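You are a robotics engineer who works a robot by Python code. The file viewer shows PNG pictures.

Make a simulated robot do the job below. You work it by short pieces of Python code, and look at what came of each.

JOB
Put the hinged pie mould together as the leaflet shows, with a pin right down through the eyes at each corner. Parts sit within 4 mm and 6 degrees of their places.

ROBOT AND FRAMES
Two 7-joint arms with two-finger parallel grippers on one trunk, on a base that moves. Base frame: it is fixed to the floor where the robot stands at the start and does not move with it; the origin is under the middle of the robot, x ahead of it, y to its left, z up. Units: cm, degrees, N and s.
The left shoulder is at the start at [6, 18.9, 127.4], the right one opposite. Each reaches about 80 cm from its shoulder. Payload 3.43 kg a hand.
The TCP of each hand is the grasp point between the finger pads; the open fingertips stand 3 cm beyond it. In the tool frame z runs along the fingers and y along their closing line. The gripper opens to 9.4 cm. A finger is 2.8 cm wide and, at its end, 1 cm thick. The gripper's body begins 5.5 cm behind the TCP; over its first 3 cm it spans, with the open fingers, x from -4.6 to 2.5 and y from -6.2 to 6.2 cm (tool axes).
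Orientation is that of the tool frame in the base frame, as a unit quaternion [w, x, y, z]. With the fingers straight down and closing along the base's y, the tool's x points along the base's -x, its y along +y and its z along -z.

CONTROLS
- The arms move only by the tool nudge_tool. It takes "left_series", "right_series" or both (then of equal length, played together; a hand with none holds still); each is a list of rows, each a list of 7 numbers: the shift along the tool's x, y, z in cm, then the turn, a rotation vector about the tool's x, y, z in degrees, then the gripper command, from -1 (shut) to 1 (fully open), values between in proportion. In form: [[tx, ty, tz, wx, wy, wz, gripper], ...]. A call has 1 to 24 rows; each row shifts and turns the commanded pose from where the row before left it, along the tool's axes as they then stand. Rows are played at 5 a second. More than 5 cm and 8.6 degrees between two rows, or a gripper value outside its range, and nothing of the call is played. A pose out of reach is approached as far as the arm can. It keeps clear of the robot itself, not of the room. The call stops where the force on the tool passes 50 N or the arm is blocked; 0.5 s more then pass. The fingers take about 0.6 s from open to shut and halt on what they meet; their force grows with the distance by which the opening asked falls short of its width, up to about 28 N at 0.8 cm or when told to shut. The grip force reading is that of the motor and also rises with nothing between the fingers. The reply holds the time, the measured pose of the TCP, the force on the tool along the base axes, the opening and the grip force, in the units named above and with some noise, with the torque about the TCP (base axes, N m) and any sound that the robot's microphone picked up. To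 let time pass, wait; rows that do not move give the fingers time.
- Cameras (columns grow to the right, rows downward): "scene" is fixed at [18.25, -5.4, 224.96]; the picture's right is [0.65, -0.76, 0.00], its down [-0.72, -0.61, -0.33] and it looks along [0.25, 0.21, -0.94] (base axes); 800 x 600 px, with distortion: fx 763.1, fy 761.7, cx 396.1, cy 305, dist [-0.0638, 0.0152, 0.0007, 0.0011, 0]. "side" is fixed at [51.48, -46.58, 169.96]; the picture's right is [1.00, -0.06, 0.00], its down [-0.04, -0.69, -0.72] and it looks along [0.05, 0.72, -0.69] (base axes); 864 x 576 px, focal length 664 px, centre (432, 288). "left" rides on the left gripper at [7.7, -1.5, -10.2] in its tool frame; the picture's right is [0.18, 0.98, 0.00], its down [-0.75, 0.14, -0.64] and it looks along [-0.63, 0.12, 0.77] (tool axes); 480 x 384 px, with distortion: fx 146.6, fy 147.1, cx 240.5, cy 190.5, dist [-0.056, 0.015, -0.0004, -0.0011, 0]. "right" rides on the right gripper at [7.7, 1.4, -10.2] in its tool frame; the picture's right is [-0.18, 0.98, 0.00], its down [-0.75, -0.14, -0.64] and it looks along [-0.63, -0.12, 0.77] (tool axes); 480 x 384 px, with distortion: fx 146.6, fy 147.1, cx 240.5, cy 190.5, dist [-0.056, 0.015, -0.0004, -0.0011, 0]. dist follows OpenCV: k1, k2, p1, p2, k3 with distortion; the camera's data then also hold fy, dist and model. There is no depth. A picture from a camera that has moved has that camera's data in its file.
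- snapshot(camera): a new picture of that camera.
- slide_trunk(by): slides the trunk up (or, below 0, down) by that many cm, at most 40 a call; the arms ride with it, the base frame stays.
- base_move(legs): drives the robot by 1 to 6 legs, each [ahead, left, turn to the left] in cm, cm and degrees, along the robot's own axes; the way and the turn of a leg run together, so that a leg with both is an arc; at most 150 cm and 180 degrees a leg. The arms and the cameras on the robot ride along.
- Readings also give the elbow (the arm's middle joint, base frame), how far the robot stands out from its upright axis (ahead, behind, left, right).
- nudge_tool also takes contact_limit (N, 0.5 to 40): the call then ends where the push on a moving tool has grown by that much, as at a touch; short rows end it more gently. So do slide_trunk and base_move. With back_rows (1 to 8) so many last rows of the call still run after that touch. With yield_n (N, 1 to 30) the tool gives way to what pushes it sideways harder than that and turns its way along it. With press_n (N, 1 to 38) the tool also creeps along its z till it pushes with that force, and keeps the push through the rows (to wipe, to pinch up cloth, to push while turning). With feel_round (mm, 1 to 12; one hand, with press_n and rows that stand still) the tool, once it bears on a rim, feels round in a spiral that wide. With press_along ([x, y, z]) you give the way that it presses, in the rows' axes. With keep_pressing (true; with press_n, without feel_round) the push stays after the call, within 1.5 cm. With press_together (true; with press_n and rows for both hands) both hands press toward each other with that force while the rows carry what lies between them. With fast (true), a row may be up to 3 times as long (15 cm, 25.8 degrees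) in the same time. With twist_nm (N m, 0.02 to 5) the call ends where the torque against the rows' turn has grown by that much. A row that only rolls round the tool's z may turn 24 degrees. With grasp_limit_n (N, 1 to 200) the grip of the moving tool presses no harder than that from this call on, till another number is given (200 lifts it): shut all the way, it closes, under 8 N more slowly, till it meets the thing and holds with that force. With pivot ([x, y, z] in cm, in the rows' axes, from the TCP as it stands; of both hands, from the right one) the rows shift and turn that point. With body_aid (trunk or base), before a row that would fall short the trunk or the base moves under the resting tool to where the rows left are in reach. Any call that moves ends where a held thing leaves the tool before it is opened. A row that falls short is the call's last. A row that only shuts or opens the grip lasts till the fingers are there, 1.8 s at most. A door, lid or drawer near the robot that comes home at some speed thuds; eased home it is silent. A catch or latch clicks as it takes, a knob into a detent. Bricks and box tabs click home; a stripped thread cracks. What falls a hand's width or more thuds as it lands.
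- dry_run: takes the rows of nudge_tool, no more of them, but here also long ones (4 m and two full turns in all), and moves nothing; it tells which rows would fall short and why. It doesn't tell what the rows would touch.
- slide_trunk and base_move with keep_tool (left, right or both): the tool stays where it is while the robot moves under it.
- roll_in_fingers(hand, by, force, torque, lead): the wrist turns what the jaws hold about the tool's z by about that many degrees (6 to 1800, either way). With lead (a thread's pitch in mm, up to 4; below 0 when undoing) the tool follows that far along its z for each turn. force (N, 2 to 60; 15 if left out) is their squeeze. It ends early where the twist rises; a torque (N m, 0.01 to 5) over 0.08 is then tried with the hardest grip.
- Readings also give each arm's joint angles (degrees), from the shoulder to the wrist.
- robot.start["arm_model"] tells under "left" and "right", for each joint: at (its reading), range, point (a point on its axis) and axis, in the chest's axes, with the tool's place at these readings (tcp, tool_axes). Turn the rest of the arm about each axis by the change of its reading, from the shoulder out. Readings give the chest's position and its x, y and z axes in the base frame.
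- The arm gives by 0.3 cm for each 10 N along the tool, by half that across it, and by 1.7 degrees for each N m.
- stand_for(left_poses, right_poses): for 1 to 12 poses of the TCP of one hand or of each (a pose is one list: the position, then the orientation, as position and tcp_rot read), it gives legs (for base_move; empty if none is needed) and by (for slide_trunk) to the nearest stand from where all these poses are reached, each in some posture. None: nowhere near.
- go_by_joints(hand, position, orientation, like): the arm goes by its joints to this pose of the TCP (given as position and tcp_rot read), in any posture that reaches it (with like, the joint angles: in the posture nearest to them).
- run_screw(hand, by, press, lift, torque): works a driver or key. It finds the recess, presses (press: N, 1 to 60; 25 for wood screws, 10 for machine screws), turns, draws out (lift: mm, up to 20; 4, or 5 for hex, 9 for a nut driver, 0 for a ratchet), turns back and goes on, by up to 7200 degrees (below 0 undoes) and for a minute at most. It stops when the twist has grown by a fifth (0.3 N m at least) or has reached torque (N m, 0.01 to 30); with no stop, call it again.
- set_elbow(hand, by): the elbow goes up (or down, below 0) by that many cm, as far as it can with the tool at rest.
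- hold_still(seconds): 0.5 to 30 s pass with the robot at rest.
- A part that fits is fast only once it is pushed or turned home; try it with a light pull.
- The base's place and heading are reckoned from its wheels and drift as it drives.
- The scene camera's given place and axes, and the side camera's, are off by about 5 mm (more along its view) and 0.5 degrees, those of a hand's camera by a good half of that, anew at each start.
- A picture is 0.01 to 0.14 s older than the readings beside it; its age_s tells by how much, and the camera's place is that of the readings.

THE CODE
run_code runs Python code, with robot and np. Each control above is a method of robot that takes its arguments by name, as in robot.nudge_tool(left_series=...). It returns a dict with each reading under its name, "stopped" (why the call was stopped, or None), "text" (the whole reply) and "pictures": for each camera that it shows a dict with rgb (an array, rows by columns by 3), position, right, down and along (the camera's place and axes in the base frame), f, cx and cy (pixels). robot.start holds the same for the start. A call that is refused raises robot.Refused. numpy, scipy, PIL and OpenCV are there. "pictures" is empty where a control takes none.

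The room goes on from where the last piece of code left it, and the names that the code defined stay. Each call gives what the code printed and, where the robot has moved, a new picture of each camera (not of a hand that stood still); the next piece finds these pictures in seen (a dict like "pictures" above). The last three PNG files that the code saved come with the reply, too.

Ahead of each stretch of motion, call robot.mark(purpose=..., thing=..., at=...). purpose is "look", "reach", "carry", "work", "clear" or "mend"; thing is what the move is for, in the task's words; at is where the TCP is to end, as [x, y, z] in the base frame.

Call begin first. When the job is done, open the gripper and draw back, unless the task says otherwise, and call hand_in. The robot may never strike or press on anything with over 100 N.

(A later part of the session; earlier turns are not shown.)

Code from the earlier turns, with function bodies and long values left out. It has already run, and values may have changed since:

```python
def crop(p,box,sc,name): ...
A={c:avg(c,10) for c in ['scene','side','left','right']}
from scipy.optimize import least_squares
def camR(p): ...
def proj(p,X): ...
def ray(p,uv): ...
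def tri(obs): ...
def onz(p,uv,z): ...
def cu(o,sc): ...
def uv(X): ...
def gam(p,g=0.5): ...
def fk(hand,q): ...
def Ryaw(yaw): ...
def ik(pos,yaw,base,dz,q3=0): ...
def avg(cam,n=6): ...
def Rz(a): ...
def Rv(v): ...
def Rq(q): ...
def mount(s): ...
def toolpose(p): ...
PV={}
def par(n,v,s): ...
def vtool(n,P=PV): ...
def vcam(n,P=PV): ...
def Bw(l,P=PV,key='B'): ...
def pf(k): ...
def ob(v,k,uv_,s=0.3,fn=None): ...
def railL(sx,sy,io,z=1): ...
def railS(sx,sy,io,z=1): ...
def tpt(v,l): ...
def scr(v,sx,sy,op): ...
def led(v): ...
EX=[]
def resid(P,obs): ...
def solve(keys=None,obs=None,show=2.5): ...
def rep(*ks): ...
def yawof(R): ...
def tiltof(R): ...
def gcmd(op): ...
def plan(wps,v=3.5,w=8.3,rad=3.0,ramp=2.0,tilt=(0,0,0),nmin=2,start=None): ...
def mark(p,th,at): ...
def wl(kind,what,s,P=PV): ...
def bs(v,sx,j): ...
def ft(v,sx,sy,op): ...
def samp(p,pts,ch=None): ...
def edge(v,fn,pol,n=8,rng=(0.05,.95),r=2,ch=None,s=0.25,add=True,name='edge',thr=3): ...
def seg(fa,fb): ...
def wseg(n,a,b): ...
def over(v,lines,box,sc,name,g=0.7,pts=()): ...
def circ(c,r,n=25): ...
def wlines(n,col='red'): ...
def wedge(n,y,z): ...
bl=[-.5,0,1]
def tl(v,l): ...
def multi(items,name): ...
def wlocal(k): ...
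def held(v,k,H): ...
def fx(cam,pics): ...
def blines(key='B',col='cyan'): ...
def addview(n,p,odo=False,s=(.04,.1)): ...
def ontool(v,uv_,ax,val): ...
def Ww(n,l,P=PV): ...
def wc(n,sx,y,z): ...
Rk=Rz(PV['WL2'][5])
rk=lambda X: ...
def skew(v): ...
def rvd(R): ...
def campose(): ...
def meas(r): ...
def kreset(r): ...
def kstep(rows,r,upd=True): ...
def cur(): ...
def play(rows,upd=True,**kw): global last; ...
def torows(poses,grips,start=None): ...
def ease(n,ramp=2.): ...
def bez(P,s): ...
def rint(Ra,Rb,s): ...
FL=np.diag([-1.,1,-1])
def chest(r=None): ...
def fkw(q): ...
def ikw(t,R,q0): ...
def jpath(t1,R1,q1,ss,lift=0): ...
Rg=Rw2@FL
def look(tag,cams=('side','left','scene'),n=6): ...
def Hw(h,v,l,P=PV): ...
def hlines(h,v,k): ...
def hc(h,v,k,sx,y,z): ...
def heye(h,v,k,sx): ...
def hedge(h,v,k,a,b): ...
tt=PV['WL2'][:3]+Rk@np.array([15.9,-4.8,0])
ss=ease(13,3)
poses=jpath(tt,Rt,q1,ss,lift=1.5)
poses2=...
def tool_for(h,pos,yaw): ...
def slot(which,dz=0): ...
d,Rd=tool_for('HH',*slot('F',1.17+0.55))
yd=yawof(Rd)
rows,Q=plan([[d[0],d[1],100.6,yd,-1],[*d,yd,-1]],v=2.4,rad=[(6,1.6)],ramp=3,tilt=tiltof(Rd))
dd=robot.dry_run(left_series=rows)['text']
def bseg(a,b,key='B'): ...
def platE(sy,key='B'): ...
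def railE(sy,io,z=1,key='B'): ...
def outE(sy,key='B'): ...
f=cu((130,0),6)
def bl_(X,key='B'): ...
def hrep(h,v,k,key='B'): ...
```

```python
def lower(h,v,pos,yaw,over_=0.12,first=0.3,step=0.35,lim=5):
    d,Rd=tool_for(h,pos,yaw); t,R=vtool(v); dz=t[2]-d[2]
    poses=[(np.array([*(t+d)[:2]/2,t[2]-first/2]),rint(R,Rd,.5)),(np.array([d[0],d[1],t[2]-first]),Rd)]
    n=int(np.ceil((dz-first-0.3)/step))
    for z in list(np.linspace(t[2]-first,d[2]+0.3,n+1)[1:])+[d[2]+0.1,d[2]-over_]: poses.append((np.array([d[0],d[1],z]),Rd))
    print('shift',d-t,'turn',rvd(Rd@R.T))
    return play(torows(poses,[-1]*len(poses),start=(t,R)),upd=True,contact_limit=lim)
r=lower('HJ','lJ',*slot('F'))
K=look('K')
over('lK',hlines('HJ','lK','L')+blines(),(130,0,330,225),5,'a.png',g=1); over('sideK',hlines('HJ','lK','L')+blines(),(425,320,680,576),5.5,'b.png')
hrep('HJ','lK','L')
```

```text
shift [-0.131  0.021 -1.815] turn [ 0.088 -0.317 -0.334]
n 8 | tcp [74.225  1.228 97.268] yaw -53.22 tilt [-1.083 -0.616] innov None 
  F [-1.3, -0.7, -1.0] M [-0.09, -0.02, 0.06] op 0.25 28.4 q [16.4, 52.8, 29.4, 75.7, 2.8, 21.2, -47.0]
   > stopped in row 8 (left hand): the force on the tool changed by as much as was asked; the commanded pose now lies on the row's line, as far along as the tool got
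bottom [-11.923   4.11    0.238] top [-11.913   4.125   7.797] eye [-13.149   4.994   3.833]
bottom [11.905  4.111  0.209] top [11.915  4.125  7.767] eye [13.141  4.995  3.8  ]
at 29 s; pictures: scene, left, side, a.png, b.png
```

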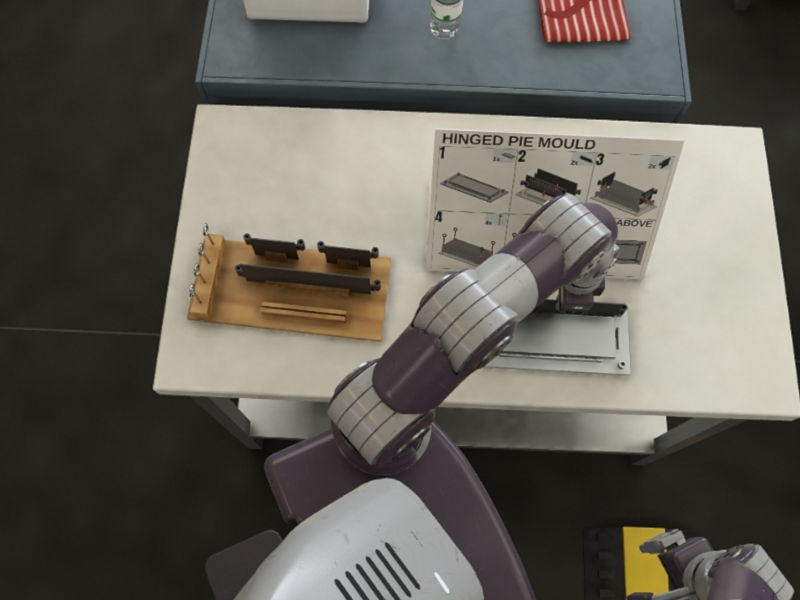

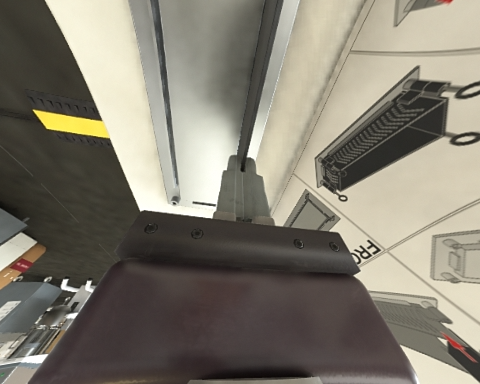

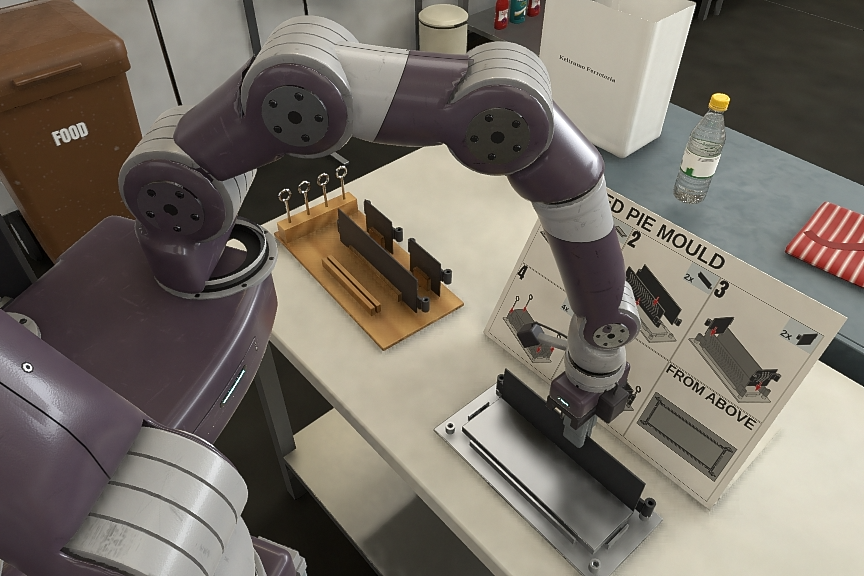

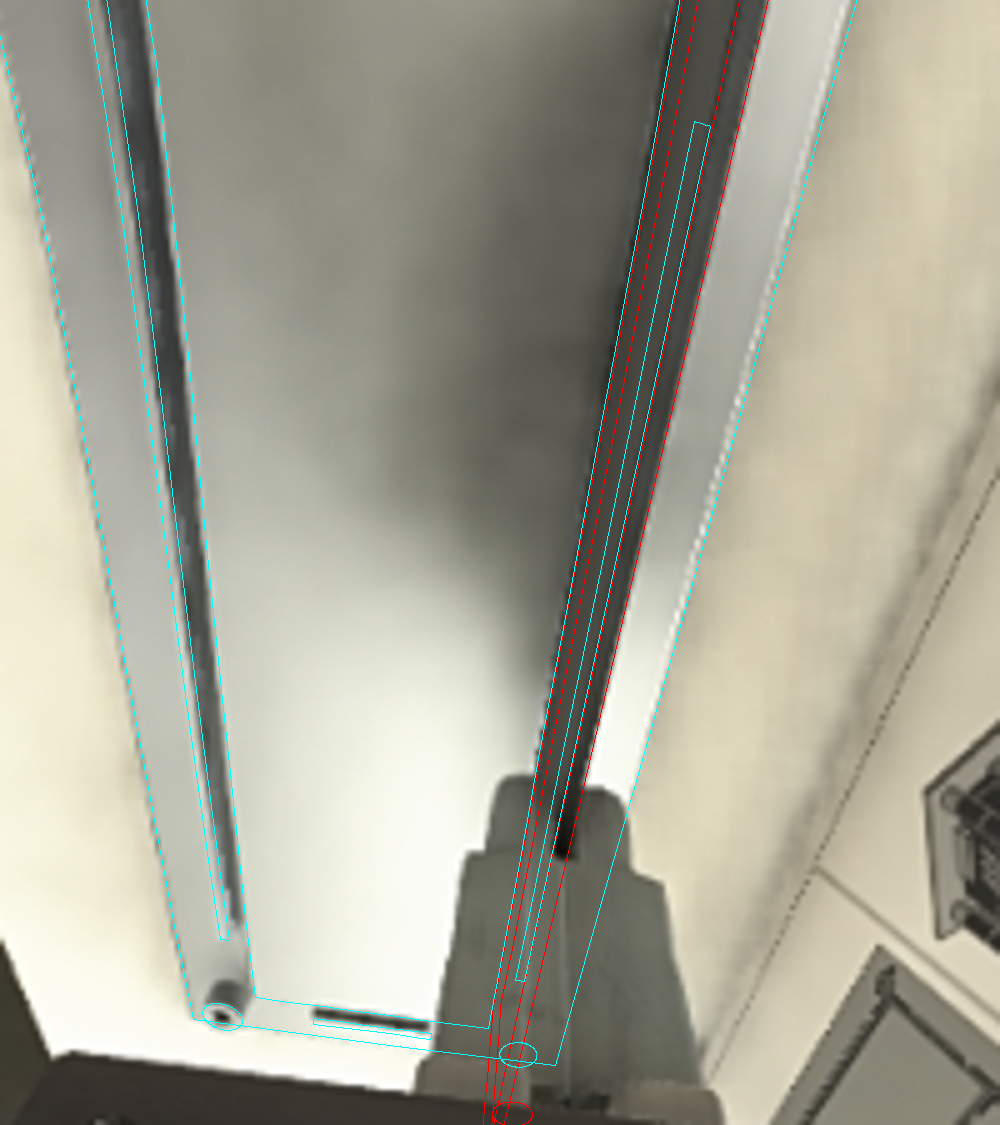

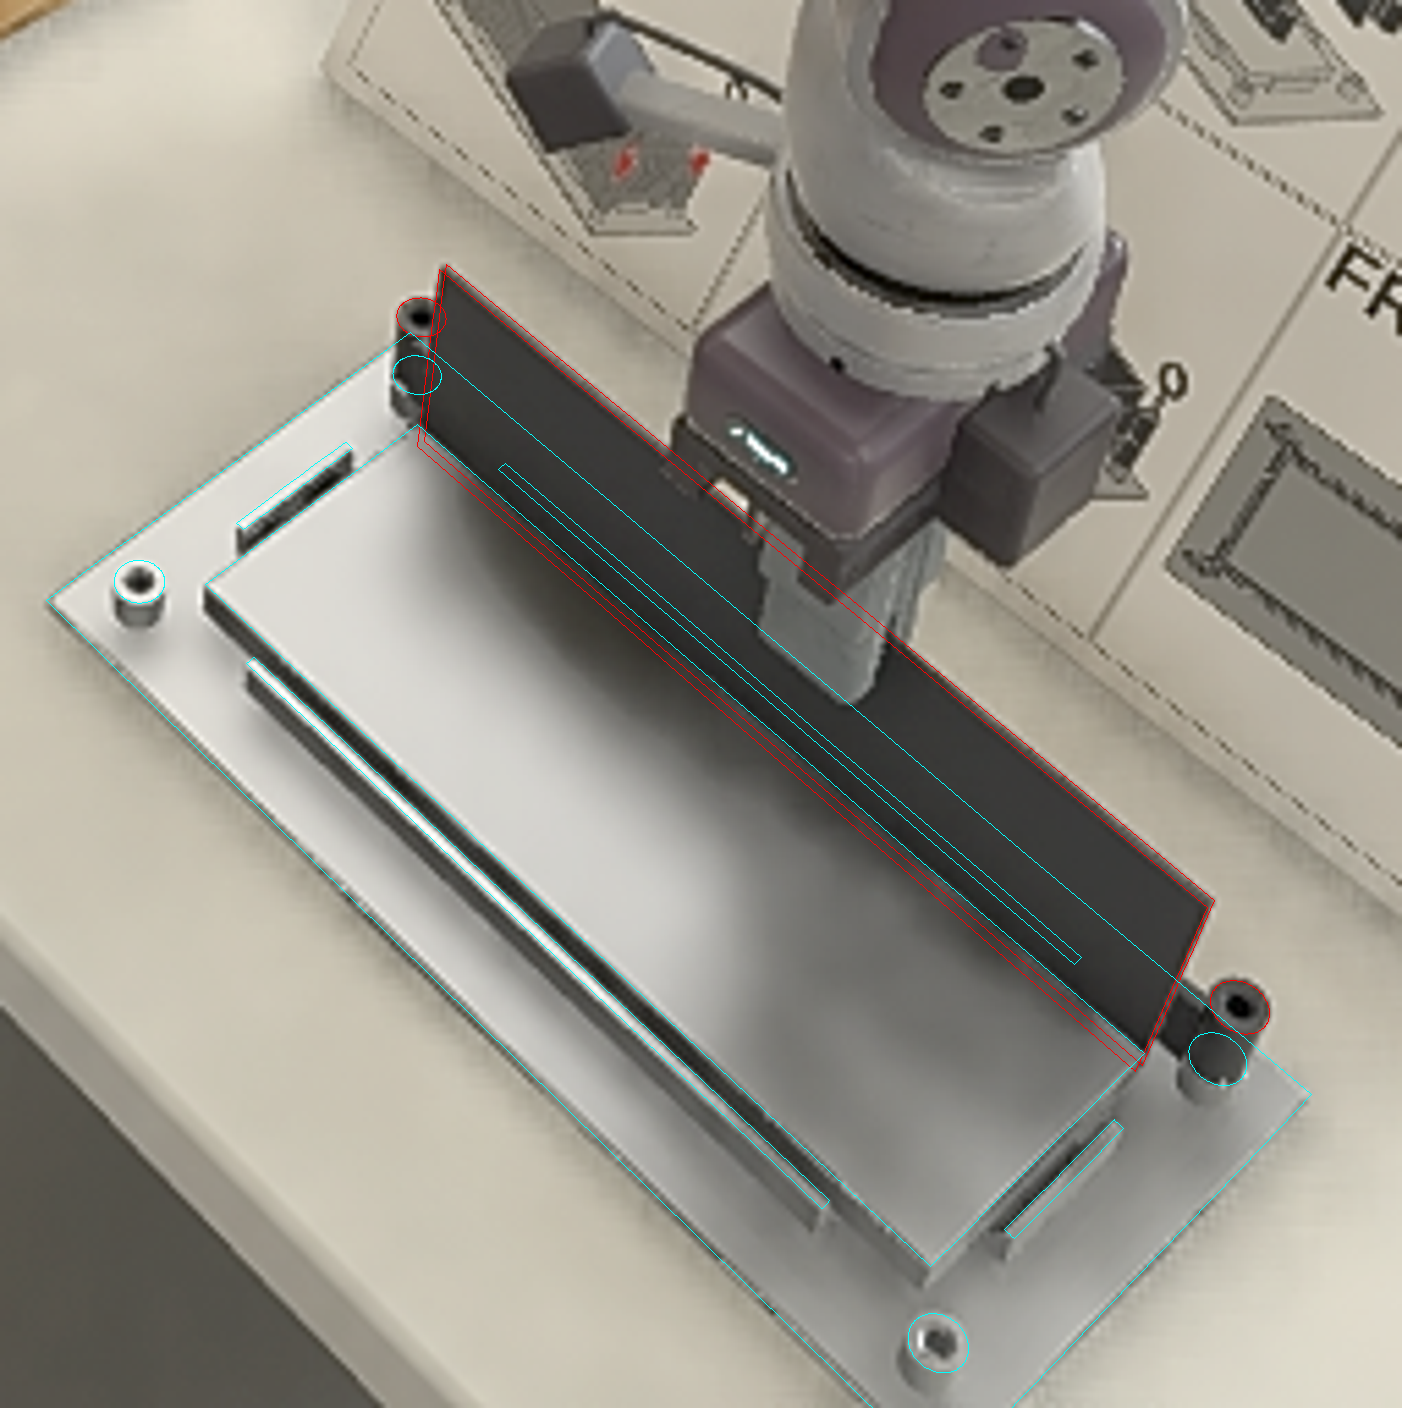

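```python
def shift(a,b,c,r=6):
    """sub-pixel shift of the patch round c from picture a to b"""
    g=np.mgrid[-r:r+1,-r:r+1]; pts=np.stack([g[1]+c[0],g[0]+c[1]],-1).astype(float); ta=samp(a,pts).ravel()
    x0,y0=max(0,int(c[0])-25),max(0,int(c[1])-25); sub={'f32':b['f32'][y0:y0+50,x0:x0+50]}
    def f(x): tb=samp(sub,pts+x[:2]-[x0,y0]).ravel(); return tb*x[2]+x[3]-ta
    s=least_squares(f,[0.01,0.01,1,0],diff_step=None); return s.x[:2].round(2),round(float(np.std(s.fun)),1)
for k in ['eyeL2R','eyeL2L','L2topR','L2topL','eyeS1R','eyeS2R','rackNR','rackFR','pin1r','pin4r','sockNL','sockNR']:
    X=pf(k)(PV); print(k,[shift(A[c],K[c],proj(vcam(c),X)[0]) for c in('side','scene')])
over('lI',sum([wlines(n) for n in('L2','S2')],[]),(260,0,460,160),6,'a.png')
multi([(gam(K['side'],.5),(485,360,525,410),16),(gam(K['side'],.5),(625,480,665,530),16)],'b.png')
```

```text
eyeL2R [(array([ 0.23, -0.01]), 8.8), (array([ 0.14, -0.07]), 3.9)]
eyeL2L [(array([ 0.14, -0.08]), 6.0), (array([ 0.03, -0.03]), 5.2)]
L2topR [(array([ 0.36, -0.15]), 6.8), (array([ 0.21, -0.17]), 4.3)]
L2topL [(array([ 0.23, -0.07]), 7.0), (array([ 0.07, -0.08]), 5.3)]
eyeS1R [(array([0.16, 0.01]), 8.7), (array([ 0.15, -0.04]), 2.3)]
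eyeS2R [(array([0.34, 0.  ]), 9.3), (array([ 0.16, -0.08]), 3.8)]
rackNR [(array([0.09, 0.01]), 10.2), (array([0.12, 0.04]), 7.4)]
rackFR [(array([ 0.18, -0.01]), 5.8), (array([ 0.01, -0.22]), 1.6)]
pin1r [(array([0.12, 0.07]), 30.9), (array([0.16, 0.03]), 10.0)]
pin4r [(array([-0.  ,  0.06]), 29.0), (array([ 0.28, -0.02]), 9.7)]
sockNL [(array([-0.01, -0.  ]), 7.3), (array([ 0.02, -0.2 ]), 18.8)]
sockNR [(array([ 0.06, -0.01]), 17.4), (array([0., 0.]), 1.8)]
at 29 s; pictures: a.png, b.png
```

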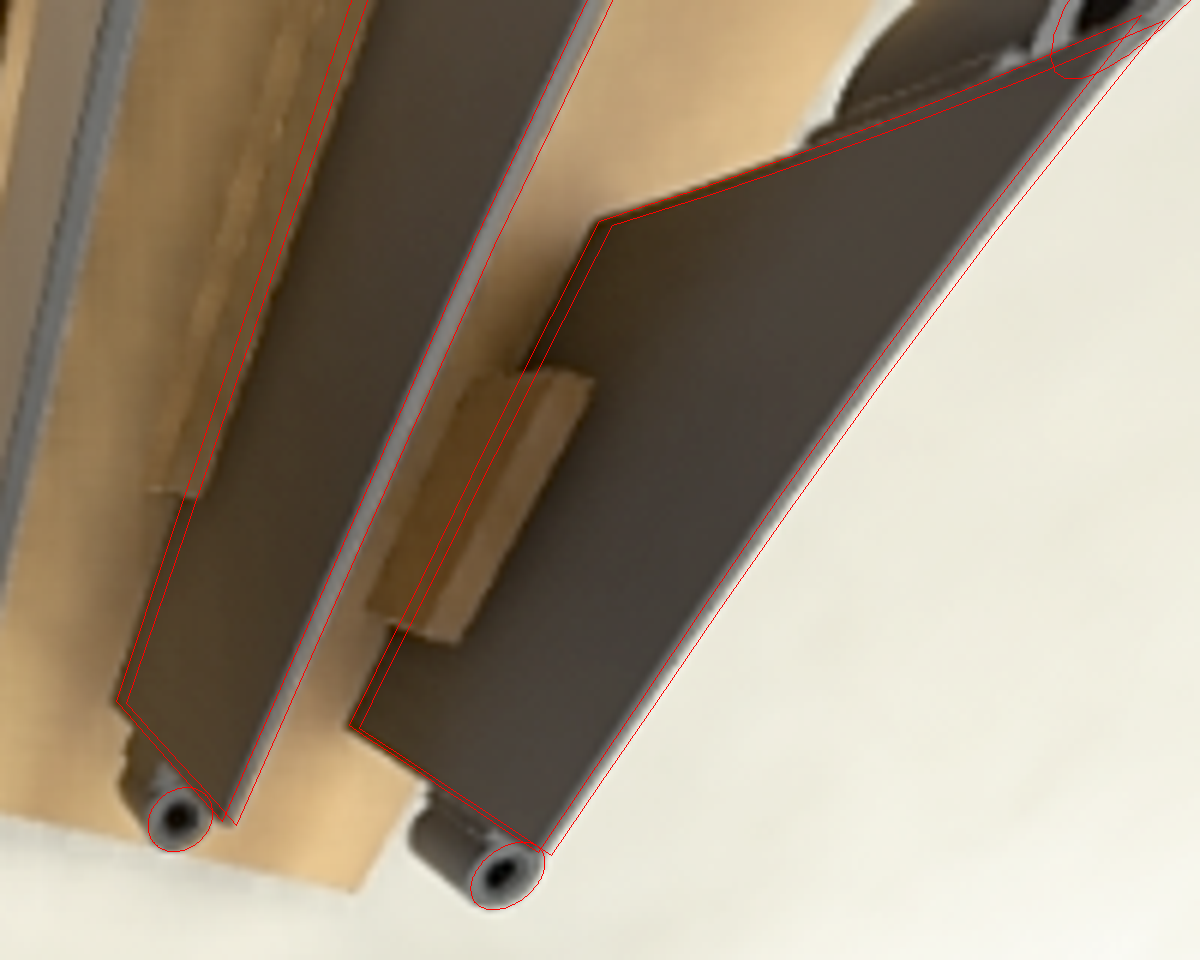

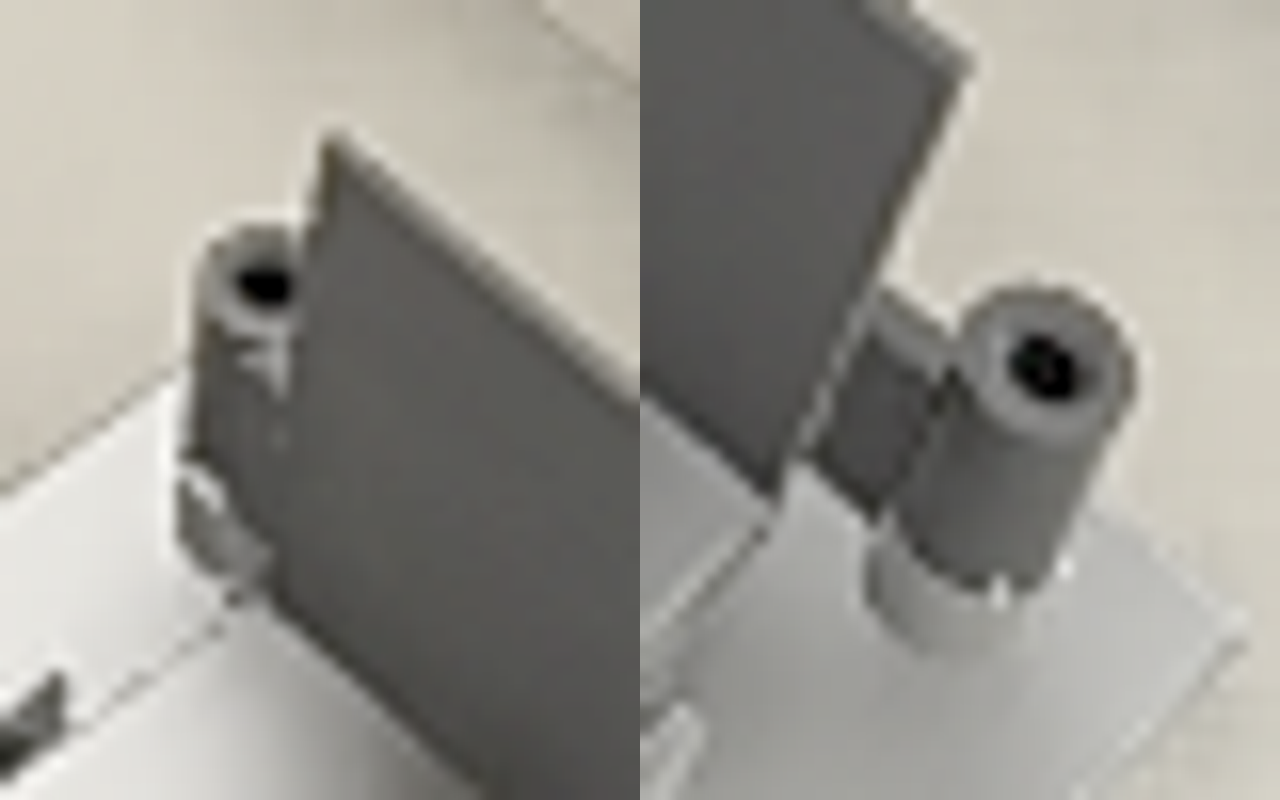

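```python
t,R=cur(); mark('clear','first long wall',t+[0,0,4])
play([[0]*6+[gcmd(3.0)]])
L=look('L')
for k in ['eyeL','eyeR','topL','topR']:
    s=1 if k[-1]=='R' else -1
    X=(heye('HJ','lK','L',s) if k[0]=='e' else hc('HJ','lK','L',s,0,1))(PV); print(k,[shift(K[c],L[c],proj(vcam(c),X)[0],4) for c in('side','scene')])
multi([(gam(L['side'],.5),(485,360,525,410),16),(gam(L['side'],.5),(625,480,665,530),16)],'b.png')
```

```text
n 1 | tcp [74.215  1.242 97.265] yaw -53.22 tilt [-1.078 -0.615] innov [-0.019  0.028 -0.006  0.011  0.003  0.011] 
  F [-0.4, -0.5, 0.4] M [0.0, 0.01, -0.02] op 2.96 0.0 q [16.4, 52.7, 29.4, 75.8, 2.7, 21.2, -46.8]
   > left_mean force: [-0.21, -0.51, 0.22]
eyeL [(array([-0.09, -0.02]), 6.3), (array([-0.01, -0.4 ]), 2.9)]
eyeR [(array([-0.04,  0.01]), 3.8), (array([0.  , 0.01]), 3.0)]
topL [(array([-0.04,  0.03]), 9.3), (array([ 0.  , -0.19]), 2.2)]
topR [(array([-0.1 ,  0.01]), 7.5), (array([0.02, 0.03]), 2.6)]
at 29 s; pictures: scene, left, side, b.png
```

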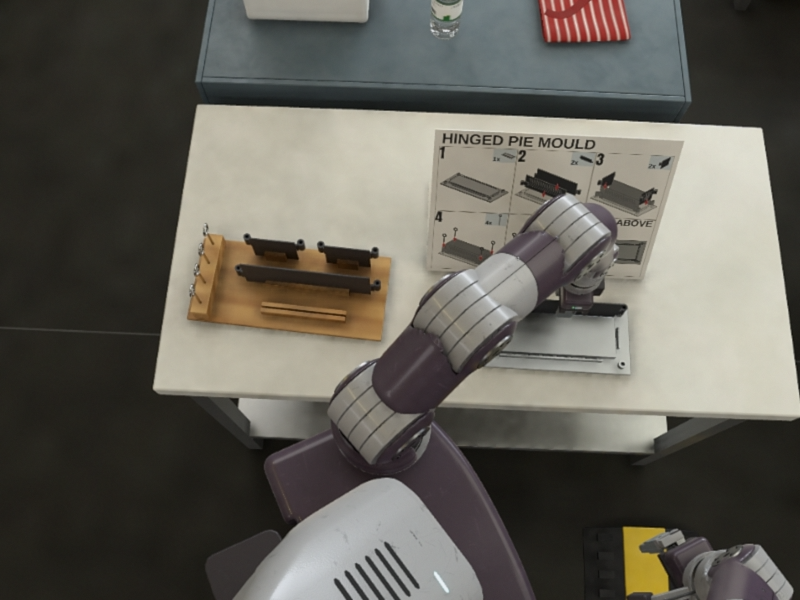

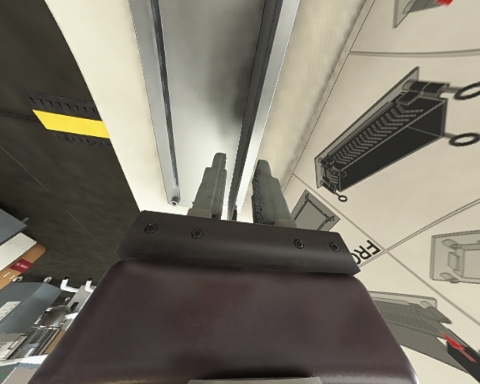

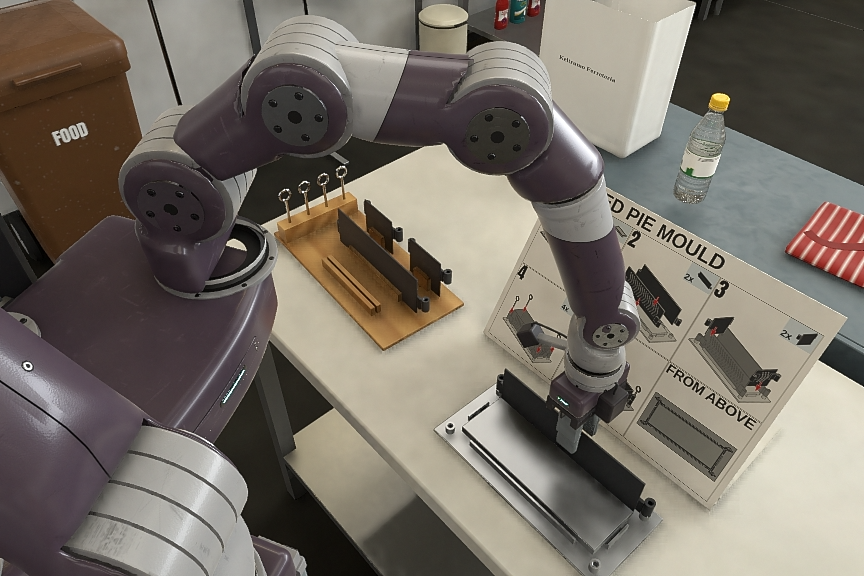

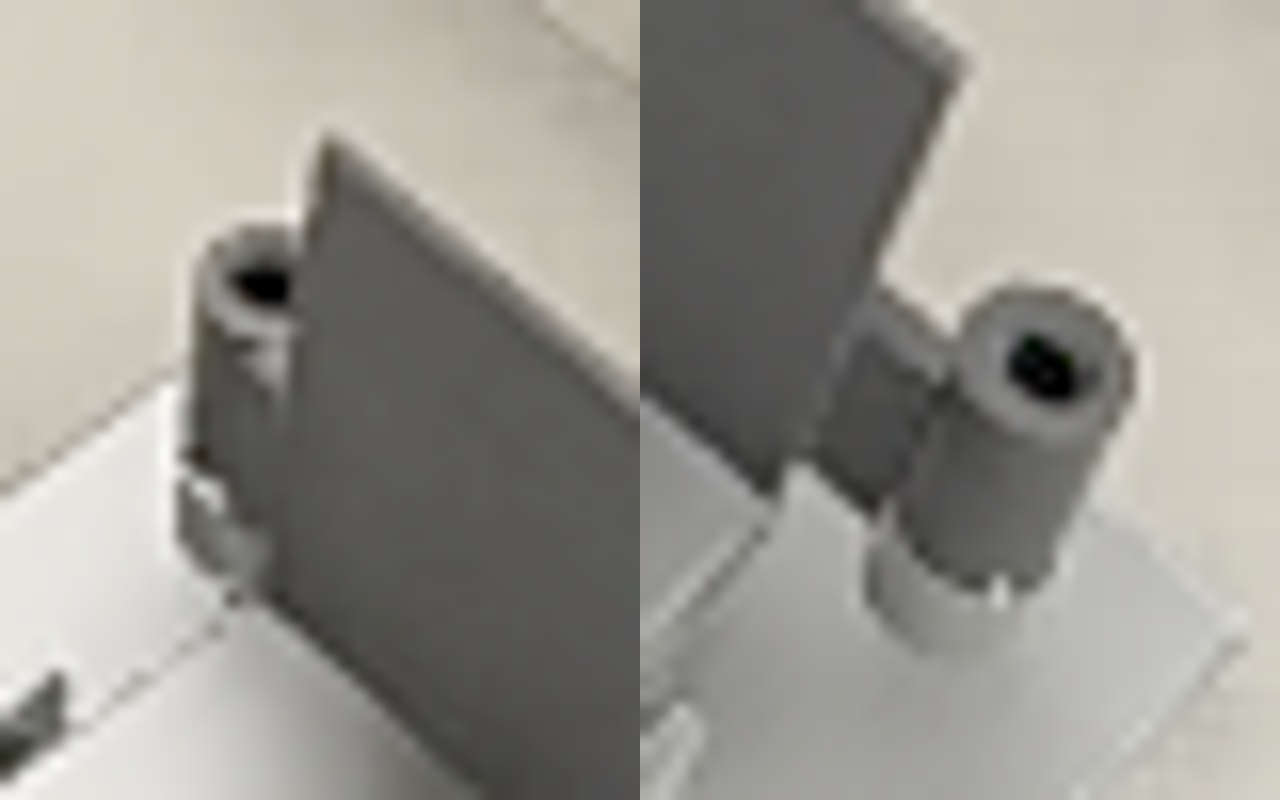

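```python
t,R=cur(); y0=yawof(R); w=PV['WL2']; g=Ww('L2',[0,0,6.5])+[0.03,0,0]; zg=w[2]+PV['dimL'][1]+0.75; go=gcmd(3.0)
rows,Q=plan([[t[0],t[1],102,y0,go],[g[0],g[1],102,w[5],go],[g[0],g[1],zg,w[5],go]],v=4.0,rad=[(4,6),(6,4)],ramp=2.5)
dd=robot.dry_run(left_series=rows)['text']; print(len(rows),dd,Q[-1]); assert 'every row' in dd
mark('reach','second long wall',Q[-1]); play(rows)
M=look('M')
def wpar(n,which):
    p,a=slot(which); par('W'+n,[*p,0,0,a],[.5,.5,.5,.15,.03,1]); EX.append(lambda P:(P['W'+n][2]-P['B'][2])/0.01)
wpar('LF','F')
over('lM',sum([wlines(n) for n in('L2','S1','S2')],[]),(180,0,420,230),5,'a.png')
crop(gam(M['side'],.6),(480,355,670,535),8,'b.png'); crop(gam(M['scene'],.7),(460,275,645,385),8,'c.png')
```

```text
16 every row is in reach [ 48.086  40.766  97.147 -56.309  -0.362]
n 16 | tcp [48.047 40.835 97.082] yaw -56.40 tilt [ 0.003 -0.172] innov [-0.054  0.085 -0.074  0.012 -0.276 -0.155] 
  F [0.9, 0.8, -0.4] M [-0.01, -0.01, -0.03] op 2.96 0.1 q [89.3, 42.9, 40.5, 84.0, 0.8, 12.5, -121.3]
at 33 s; pictures: scene, left, side, a.png, b.png, c.png
```

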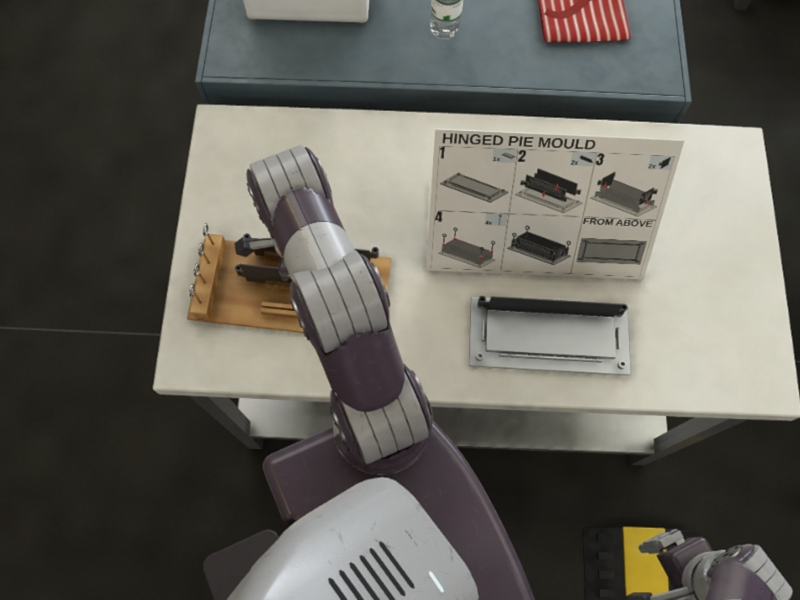

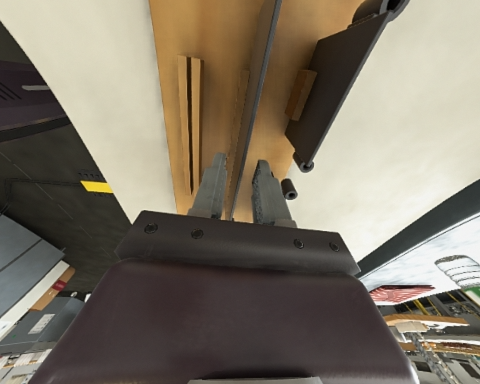

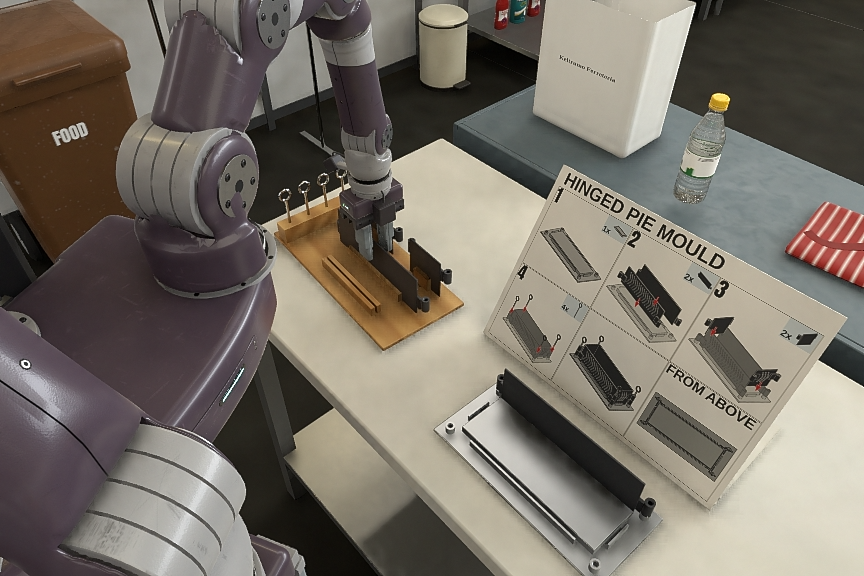

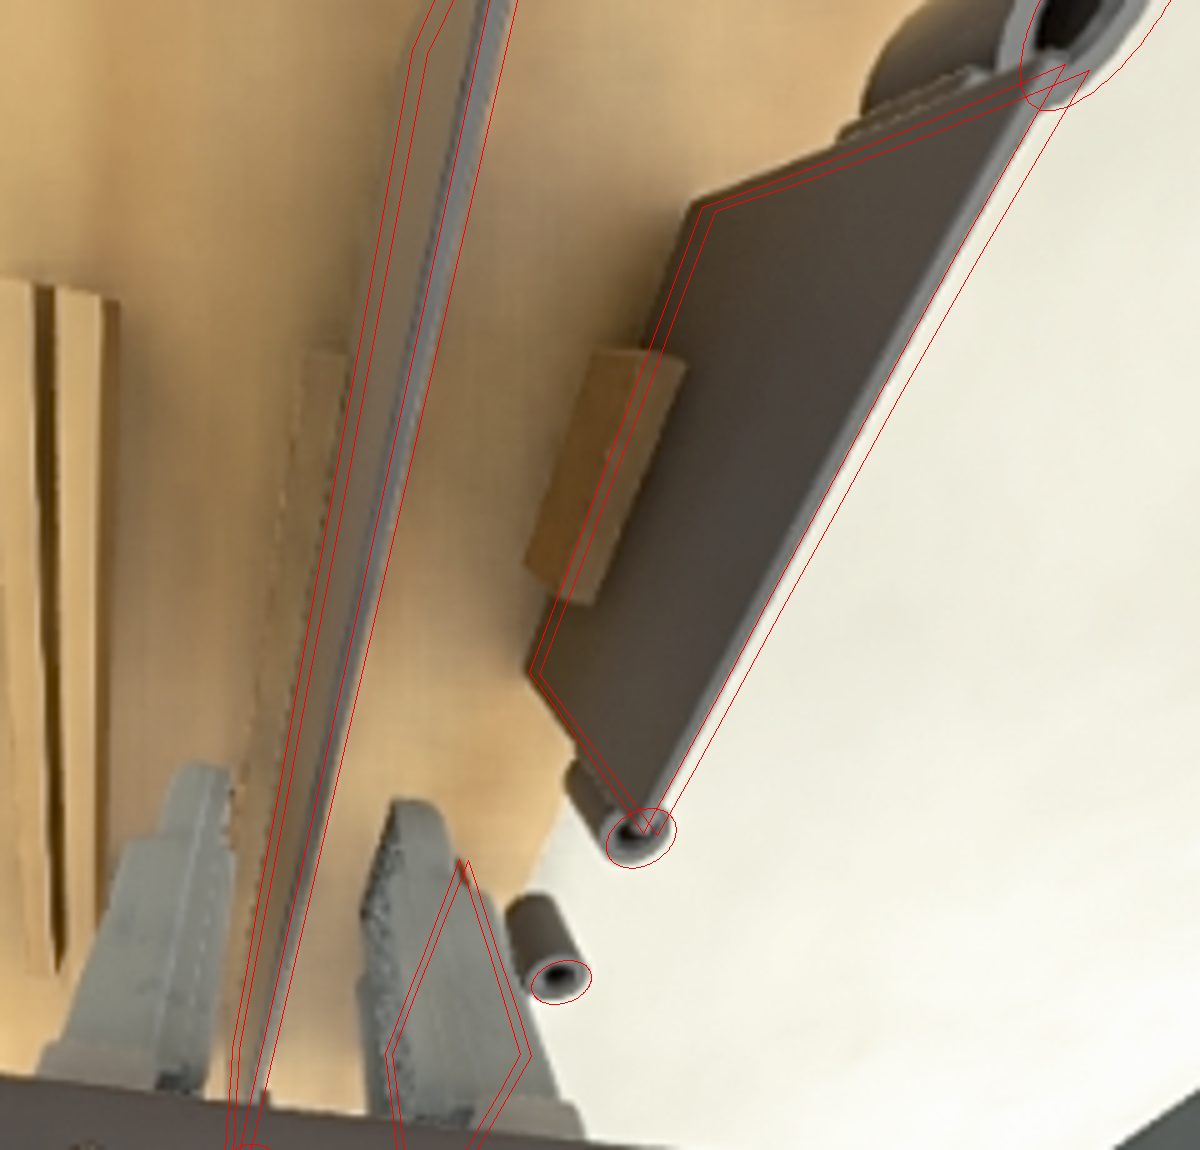

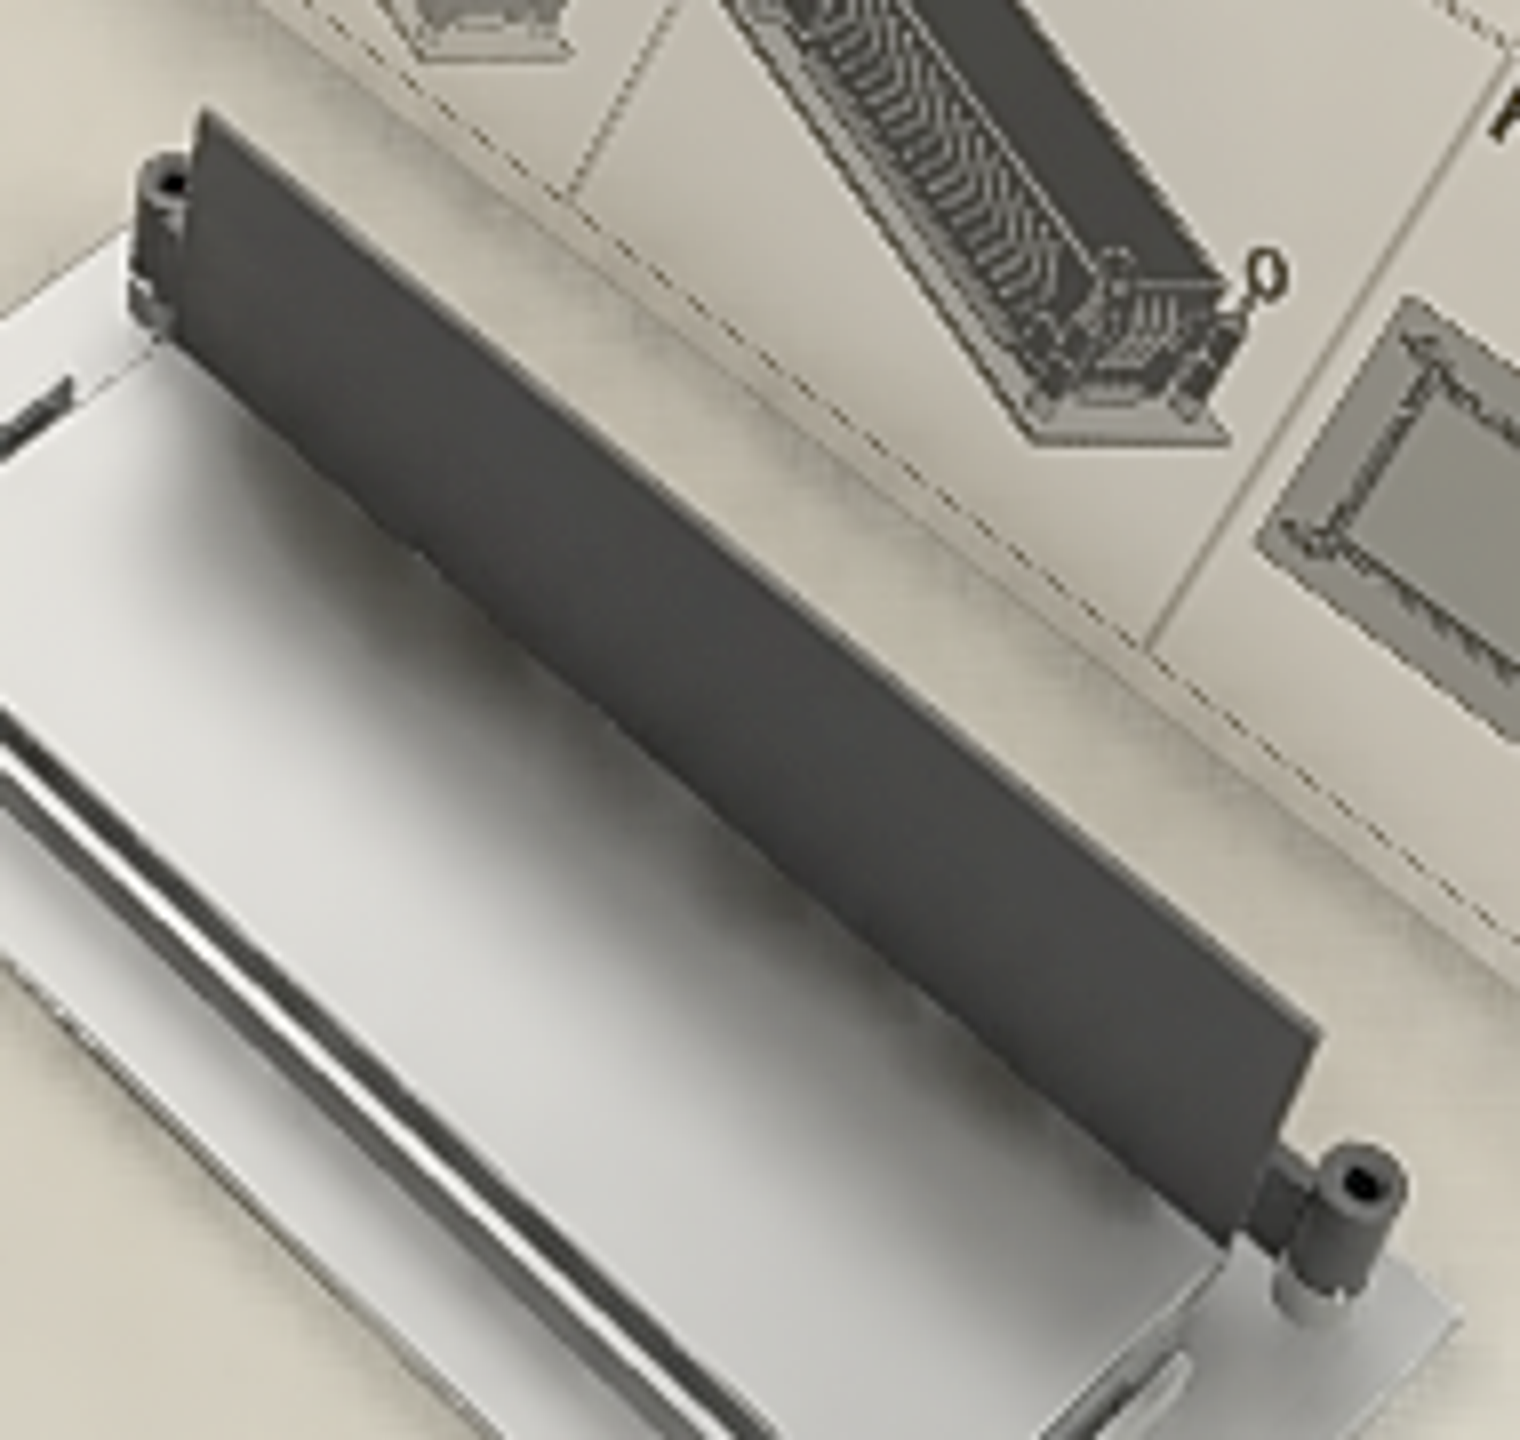

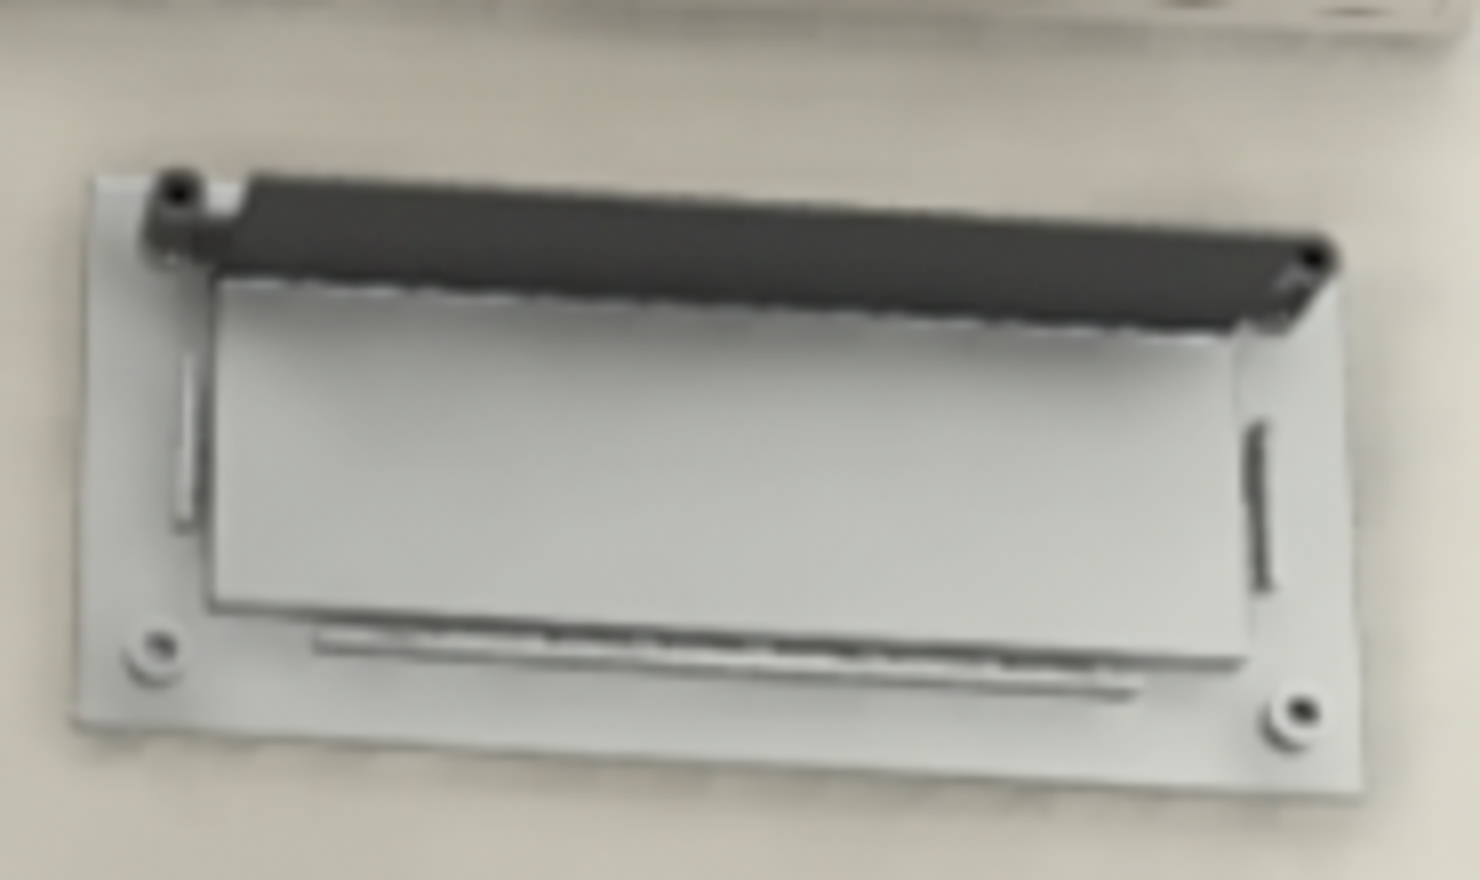

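```python
f=cu((180,0),5)
for k,q in {'S1botL':(691,204),'S1botR':(524,673),'eyeS2L':(559,977),'S1topL':(1058,52)}.items(): ob('lM',k,f(*q),.4)
print(edge('lM',wedge('S1',1,1),-1,rng=(.15,.85),n=4,r=4)); print(edge('lM',wedge('L2',1,1),1,rng=(.1,.6),ch=bl,r=3,n=5,s=.4))
f=cu((260,0),6)
for k,q in {'eyeL2R':(179,819),'eyeS2R':(502,875),'S2botL':(594,216),'S2botR':(347,727),'L2botR':(113,706)}.items(): ob('lI',k,f(*q),.4)
f=cu((480,355),8); ob('sideM','eyeLFL',f(174,183),.25); ob('sideM','eyeLFR',f(1363,1184),.2); ob('sideM','LFtopL',f(205,107),.4); ob('sideM','LFtopR',f(1321,1036),.4)
f=cu((460,275),8); ob('sceneM','eyeLFL',f(179,192),.25); ob('sceneM','eyeLFR',f(1313,259),.3); ob('sceneM','LFtopL',f(251,177),.5)
print(edge('sideM',wedge('LF',1,1),-1,n=5)); print(edge('sceneM',wedge('LF',1,1),-1,n=5,rng=(.1,.9)))
EX.append(lambda P:np.concatenate([(hc('HJ','lK','L',s,0,.5)(P)-wc('LF',s,0,.5)(P))/0.02 for s in(-1,1)]))
solve(); rep('B','WLF','WL2','WS1','WS2','dimL','dimS','eoff','sock','plat','rl','rs','c_left','v_lM','v_lK','v_lJ')
for s in(-1,1): print(bl_(wc('LF',s,0,0)(PV)),bl_(pf('eyeLF'+'LR'[s>0])(PV)))
t,R=vtool('lM'); print('L2 top in tool',[R.T@(wc('L2',s,0,1)(PV)-t) for s in(-1,0,1)],R.T@(wc('L2',0,0,0)(PV)-t))
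```

```text
[3.75 3.15 2.8  2.5 ]
[ 1.4   0.5  -0.15 -0.65 -0.6 ]
[-0.4  -0.4  -0.55 -0.45 -0.45]
[ 0.1  -0.   -0.05  0.25  0.4 ]
rms 0.7463398643827059
   lC edge [-0.649  0.   ]
   lC edge [1.398 0.   ]
   lC edge [-1.222  0.   ]
   lF S2topR [-1.03  -0.236]
   lF edge [0.68 0.  ]
   lJ edge [0.637 0.   ]
   lJ edge [-0.708  0.   ]
   lJ edge [-0.781  0.   ]
   lM edge [-1.061  0.   ]
B [ 70.068  -0.18   88.519 -53.146] +- [0.034 0.037 0.069 0.055]
WLF [ 73.389   2.372  88.523   0.063   0.001 -53.173] +- [0.036 0.039 0.069 0.139 0.029 0.075]
WL2 [ 47.917  40.691  88.784  -1.201  -0.025 -56.237] +- [0.035 0.035 0.069 0.205 0.047 0.076]
WS1 [ 48.664  49.54   88.788  -0.155  -0.015 -56.364] +- [0.038 0.039 0.069 0.218 0.048 0.156]
WS2 [ 56.393  37.931  88.787  -0.059   0.003 -56.327] +- [0.036 0.034 0.069 0.261 0.048 0.168]
dimL [11.93   7.577  3.615] +- [0.014 0.027 0.034]
dimS [4.262 7.6   6.056] +- [0.013 1.    0.034]
eoff [0.898] +- [0.018]
sock [13.152  5.096  1.196] +- [0.013 0.009 0.03 ]
plat [11.942  3.898  1.237] +- [0.018 0.012 0.037]
rl [9.482 4.447 4.734 1.305] +- [0.017 0.016 0.025 0.027]
rs [ 1.99  12.504 12.778] +- [0.016 0.023 0.024]
c_left [ 0.065 -0.224  0.367 -0.004  0.107  0.12 ] +- [0.014 0.043 0.057 0.09  0.091 0.05 ]
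v_lM [ 0.023 -0.017  0.086  0.127  0.    -0.107] +- [0.027 0.026 0.03  0.074 0.076 0.071]
v_lK [ 0.005  0.019 -0.043 -0.005 -0.01  -0.006] +- [0.029 0.029 0.033 0.075 0.077 0.066]
v_lJ [ 0.014 -0.024 -0.    -0.024  0.007  0.087] +- [0.027 0.028 0.028 0.068 0.066 0.057]
[-11.98    4.193   0.005] [-13.202   5.088   3.621]
[11.88   4.182  0.005] [13.103  5.075  3.621]
L2 top in tool [array([11.901, -0.104,  0.807]), array([-0.029, -0.04 ,  0.805]), array([-11.959,   0.023,   0.802])] [-0.031 -0.234  8.379]
at 33 s; pictures: none, as the robot has not moved
```

```python
def grip_to(v,tt,Rt,ops=(2.0,1.3)):
    t,R=vtool(v); n=len(ops)
    rows=torows([(t+(tt-t)*(i+1)/n,rint(R,Rt,(i+1)/n)) for i in range(n)],[gcmd(o) for o in ops],start=(t,R))
    return rows+[[0]*6+[-1]]
w=PV['WL2']; g=Ww('L2',[0,0,2.0]); g[2]=vtool('lM')[0][2]; Rt=Ryaw(w[5])
rows=grip_to('lM',g,Rt)
up=g+[0,0,9.2]-Rk[:,1]*1.5+Rk[:,0]*1.0
rows+=torows([(bez([g,g+[0,0,5],g+[0,0,8],up],s),Rt) for s in [.03,.11,.25,.43,.64,.86,1]],[-1]*7,start=(g,Rt))
mark('carry','second long wall',slot('N',8.4)[0]); play(rows)
N=look('N'); par('HN',[-0.0,0,8.38,0,0,0],[.1,.02,.1,.2,.3,.12])
over('sideN',hlines('HN','lN','L'),(300,130,480,330),6,'b.png')
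```

```text
n 10 | tcp [ 47.276  39.085 106.207] yaw -56.17 tilt [-0.116  0.035] innov [ 0.034  0.011 -0.136  0.039 -0.038 -0.162] 
  F [0.4, -0.1, -1.0] M [-0.02, -0.01, 0.0] op 0.26 27.9 q [89.1, 25.1, 39.3, 97.3, 0.2, 18.3, -120.4]
at 35 s; pictures: scene, left, side, b.png
```

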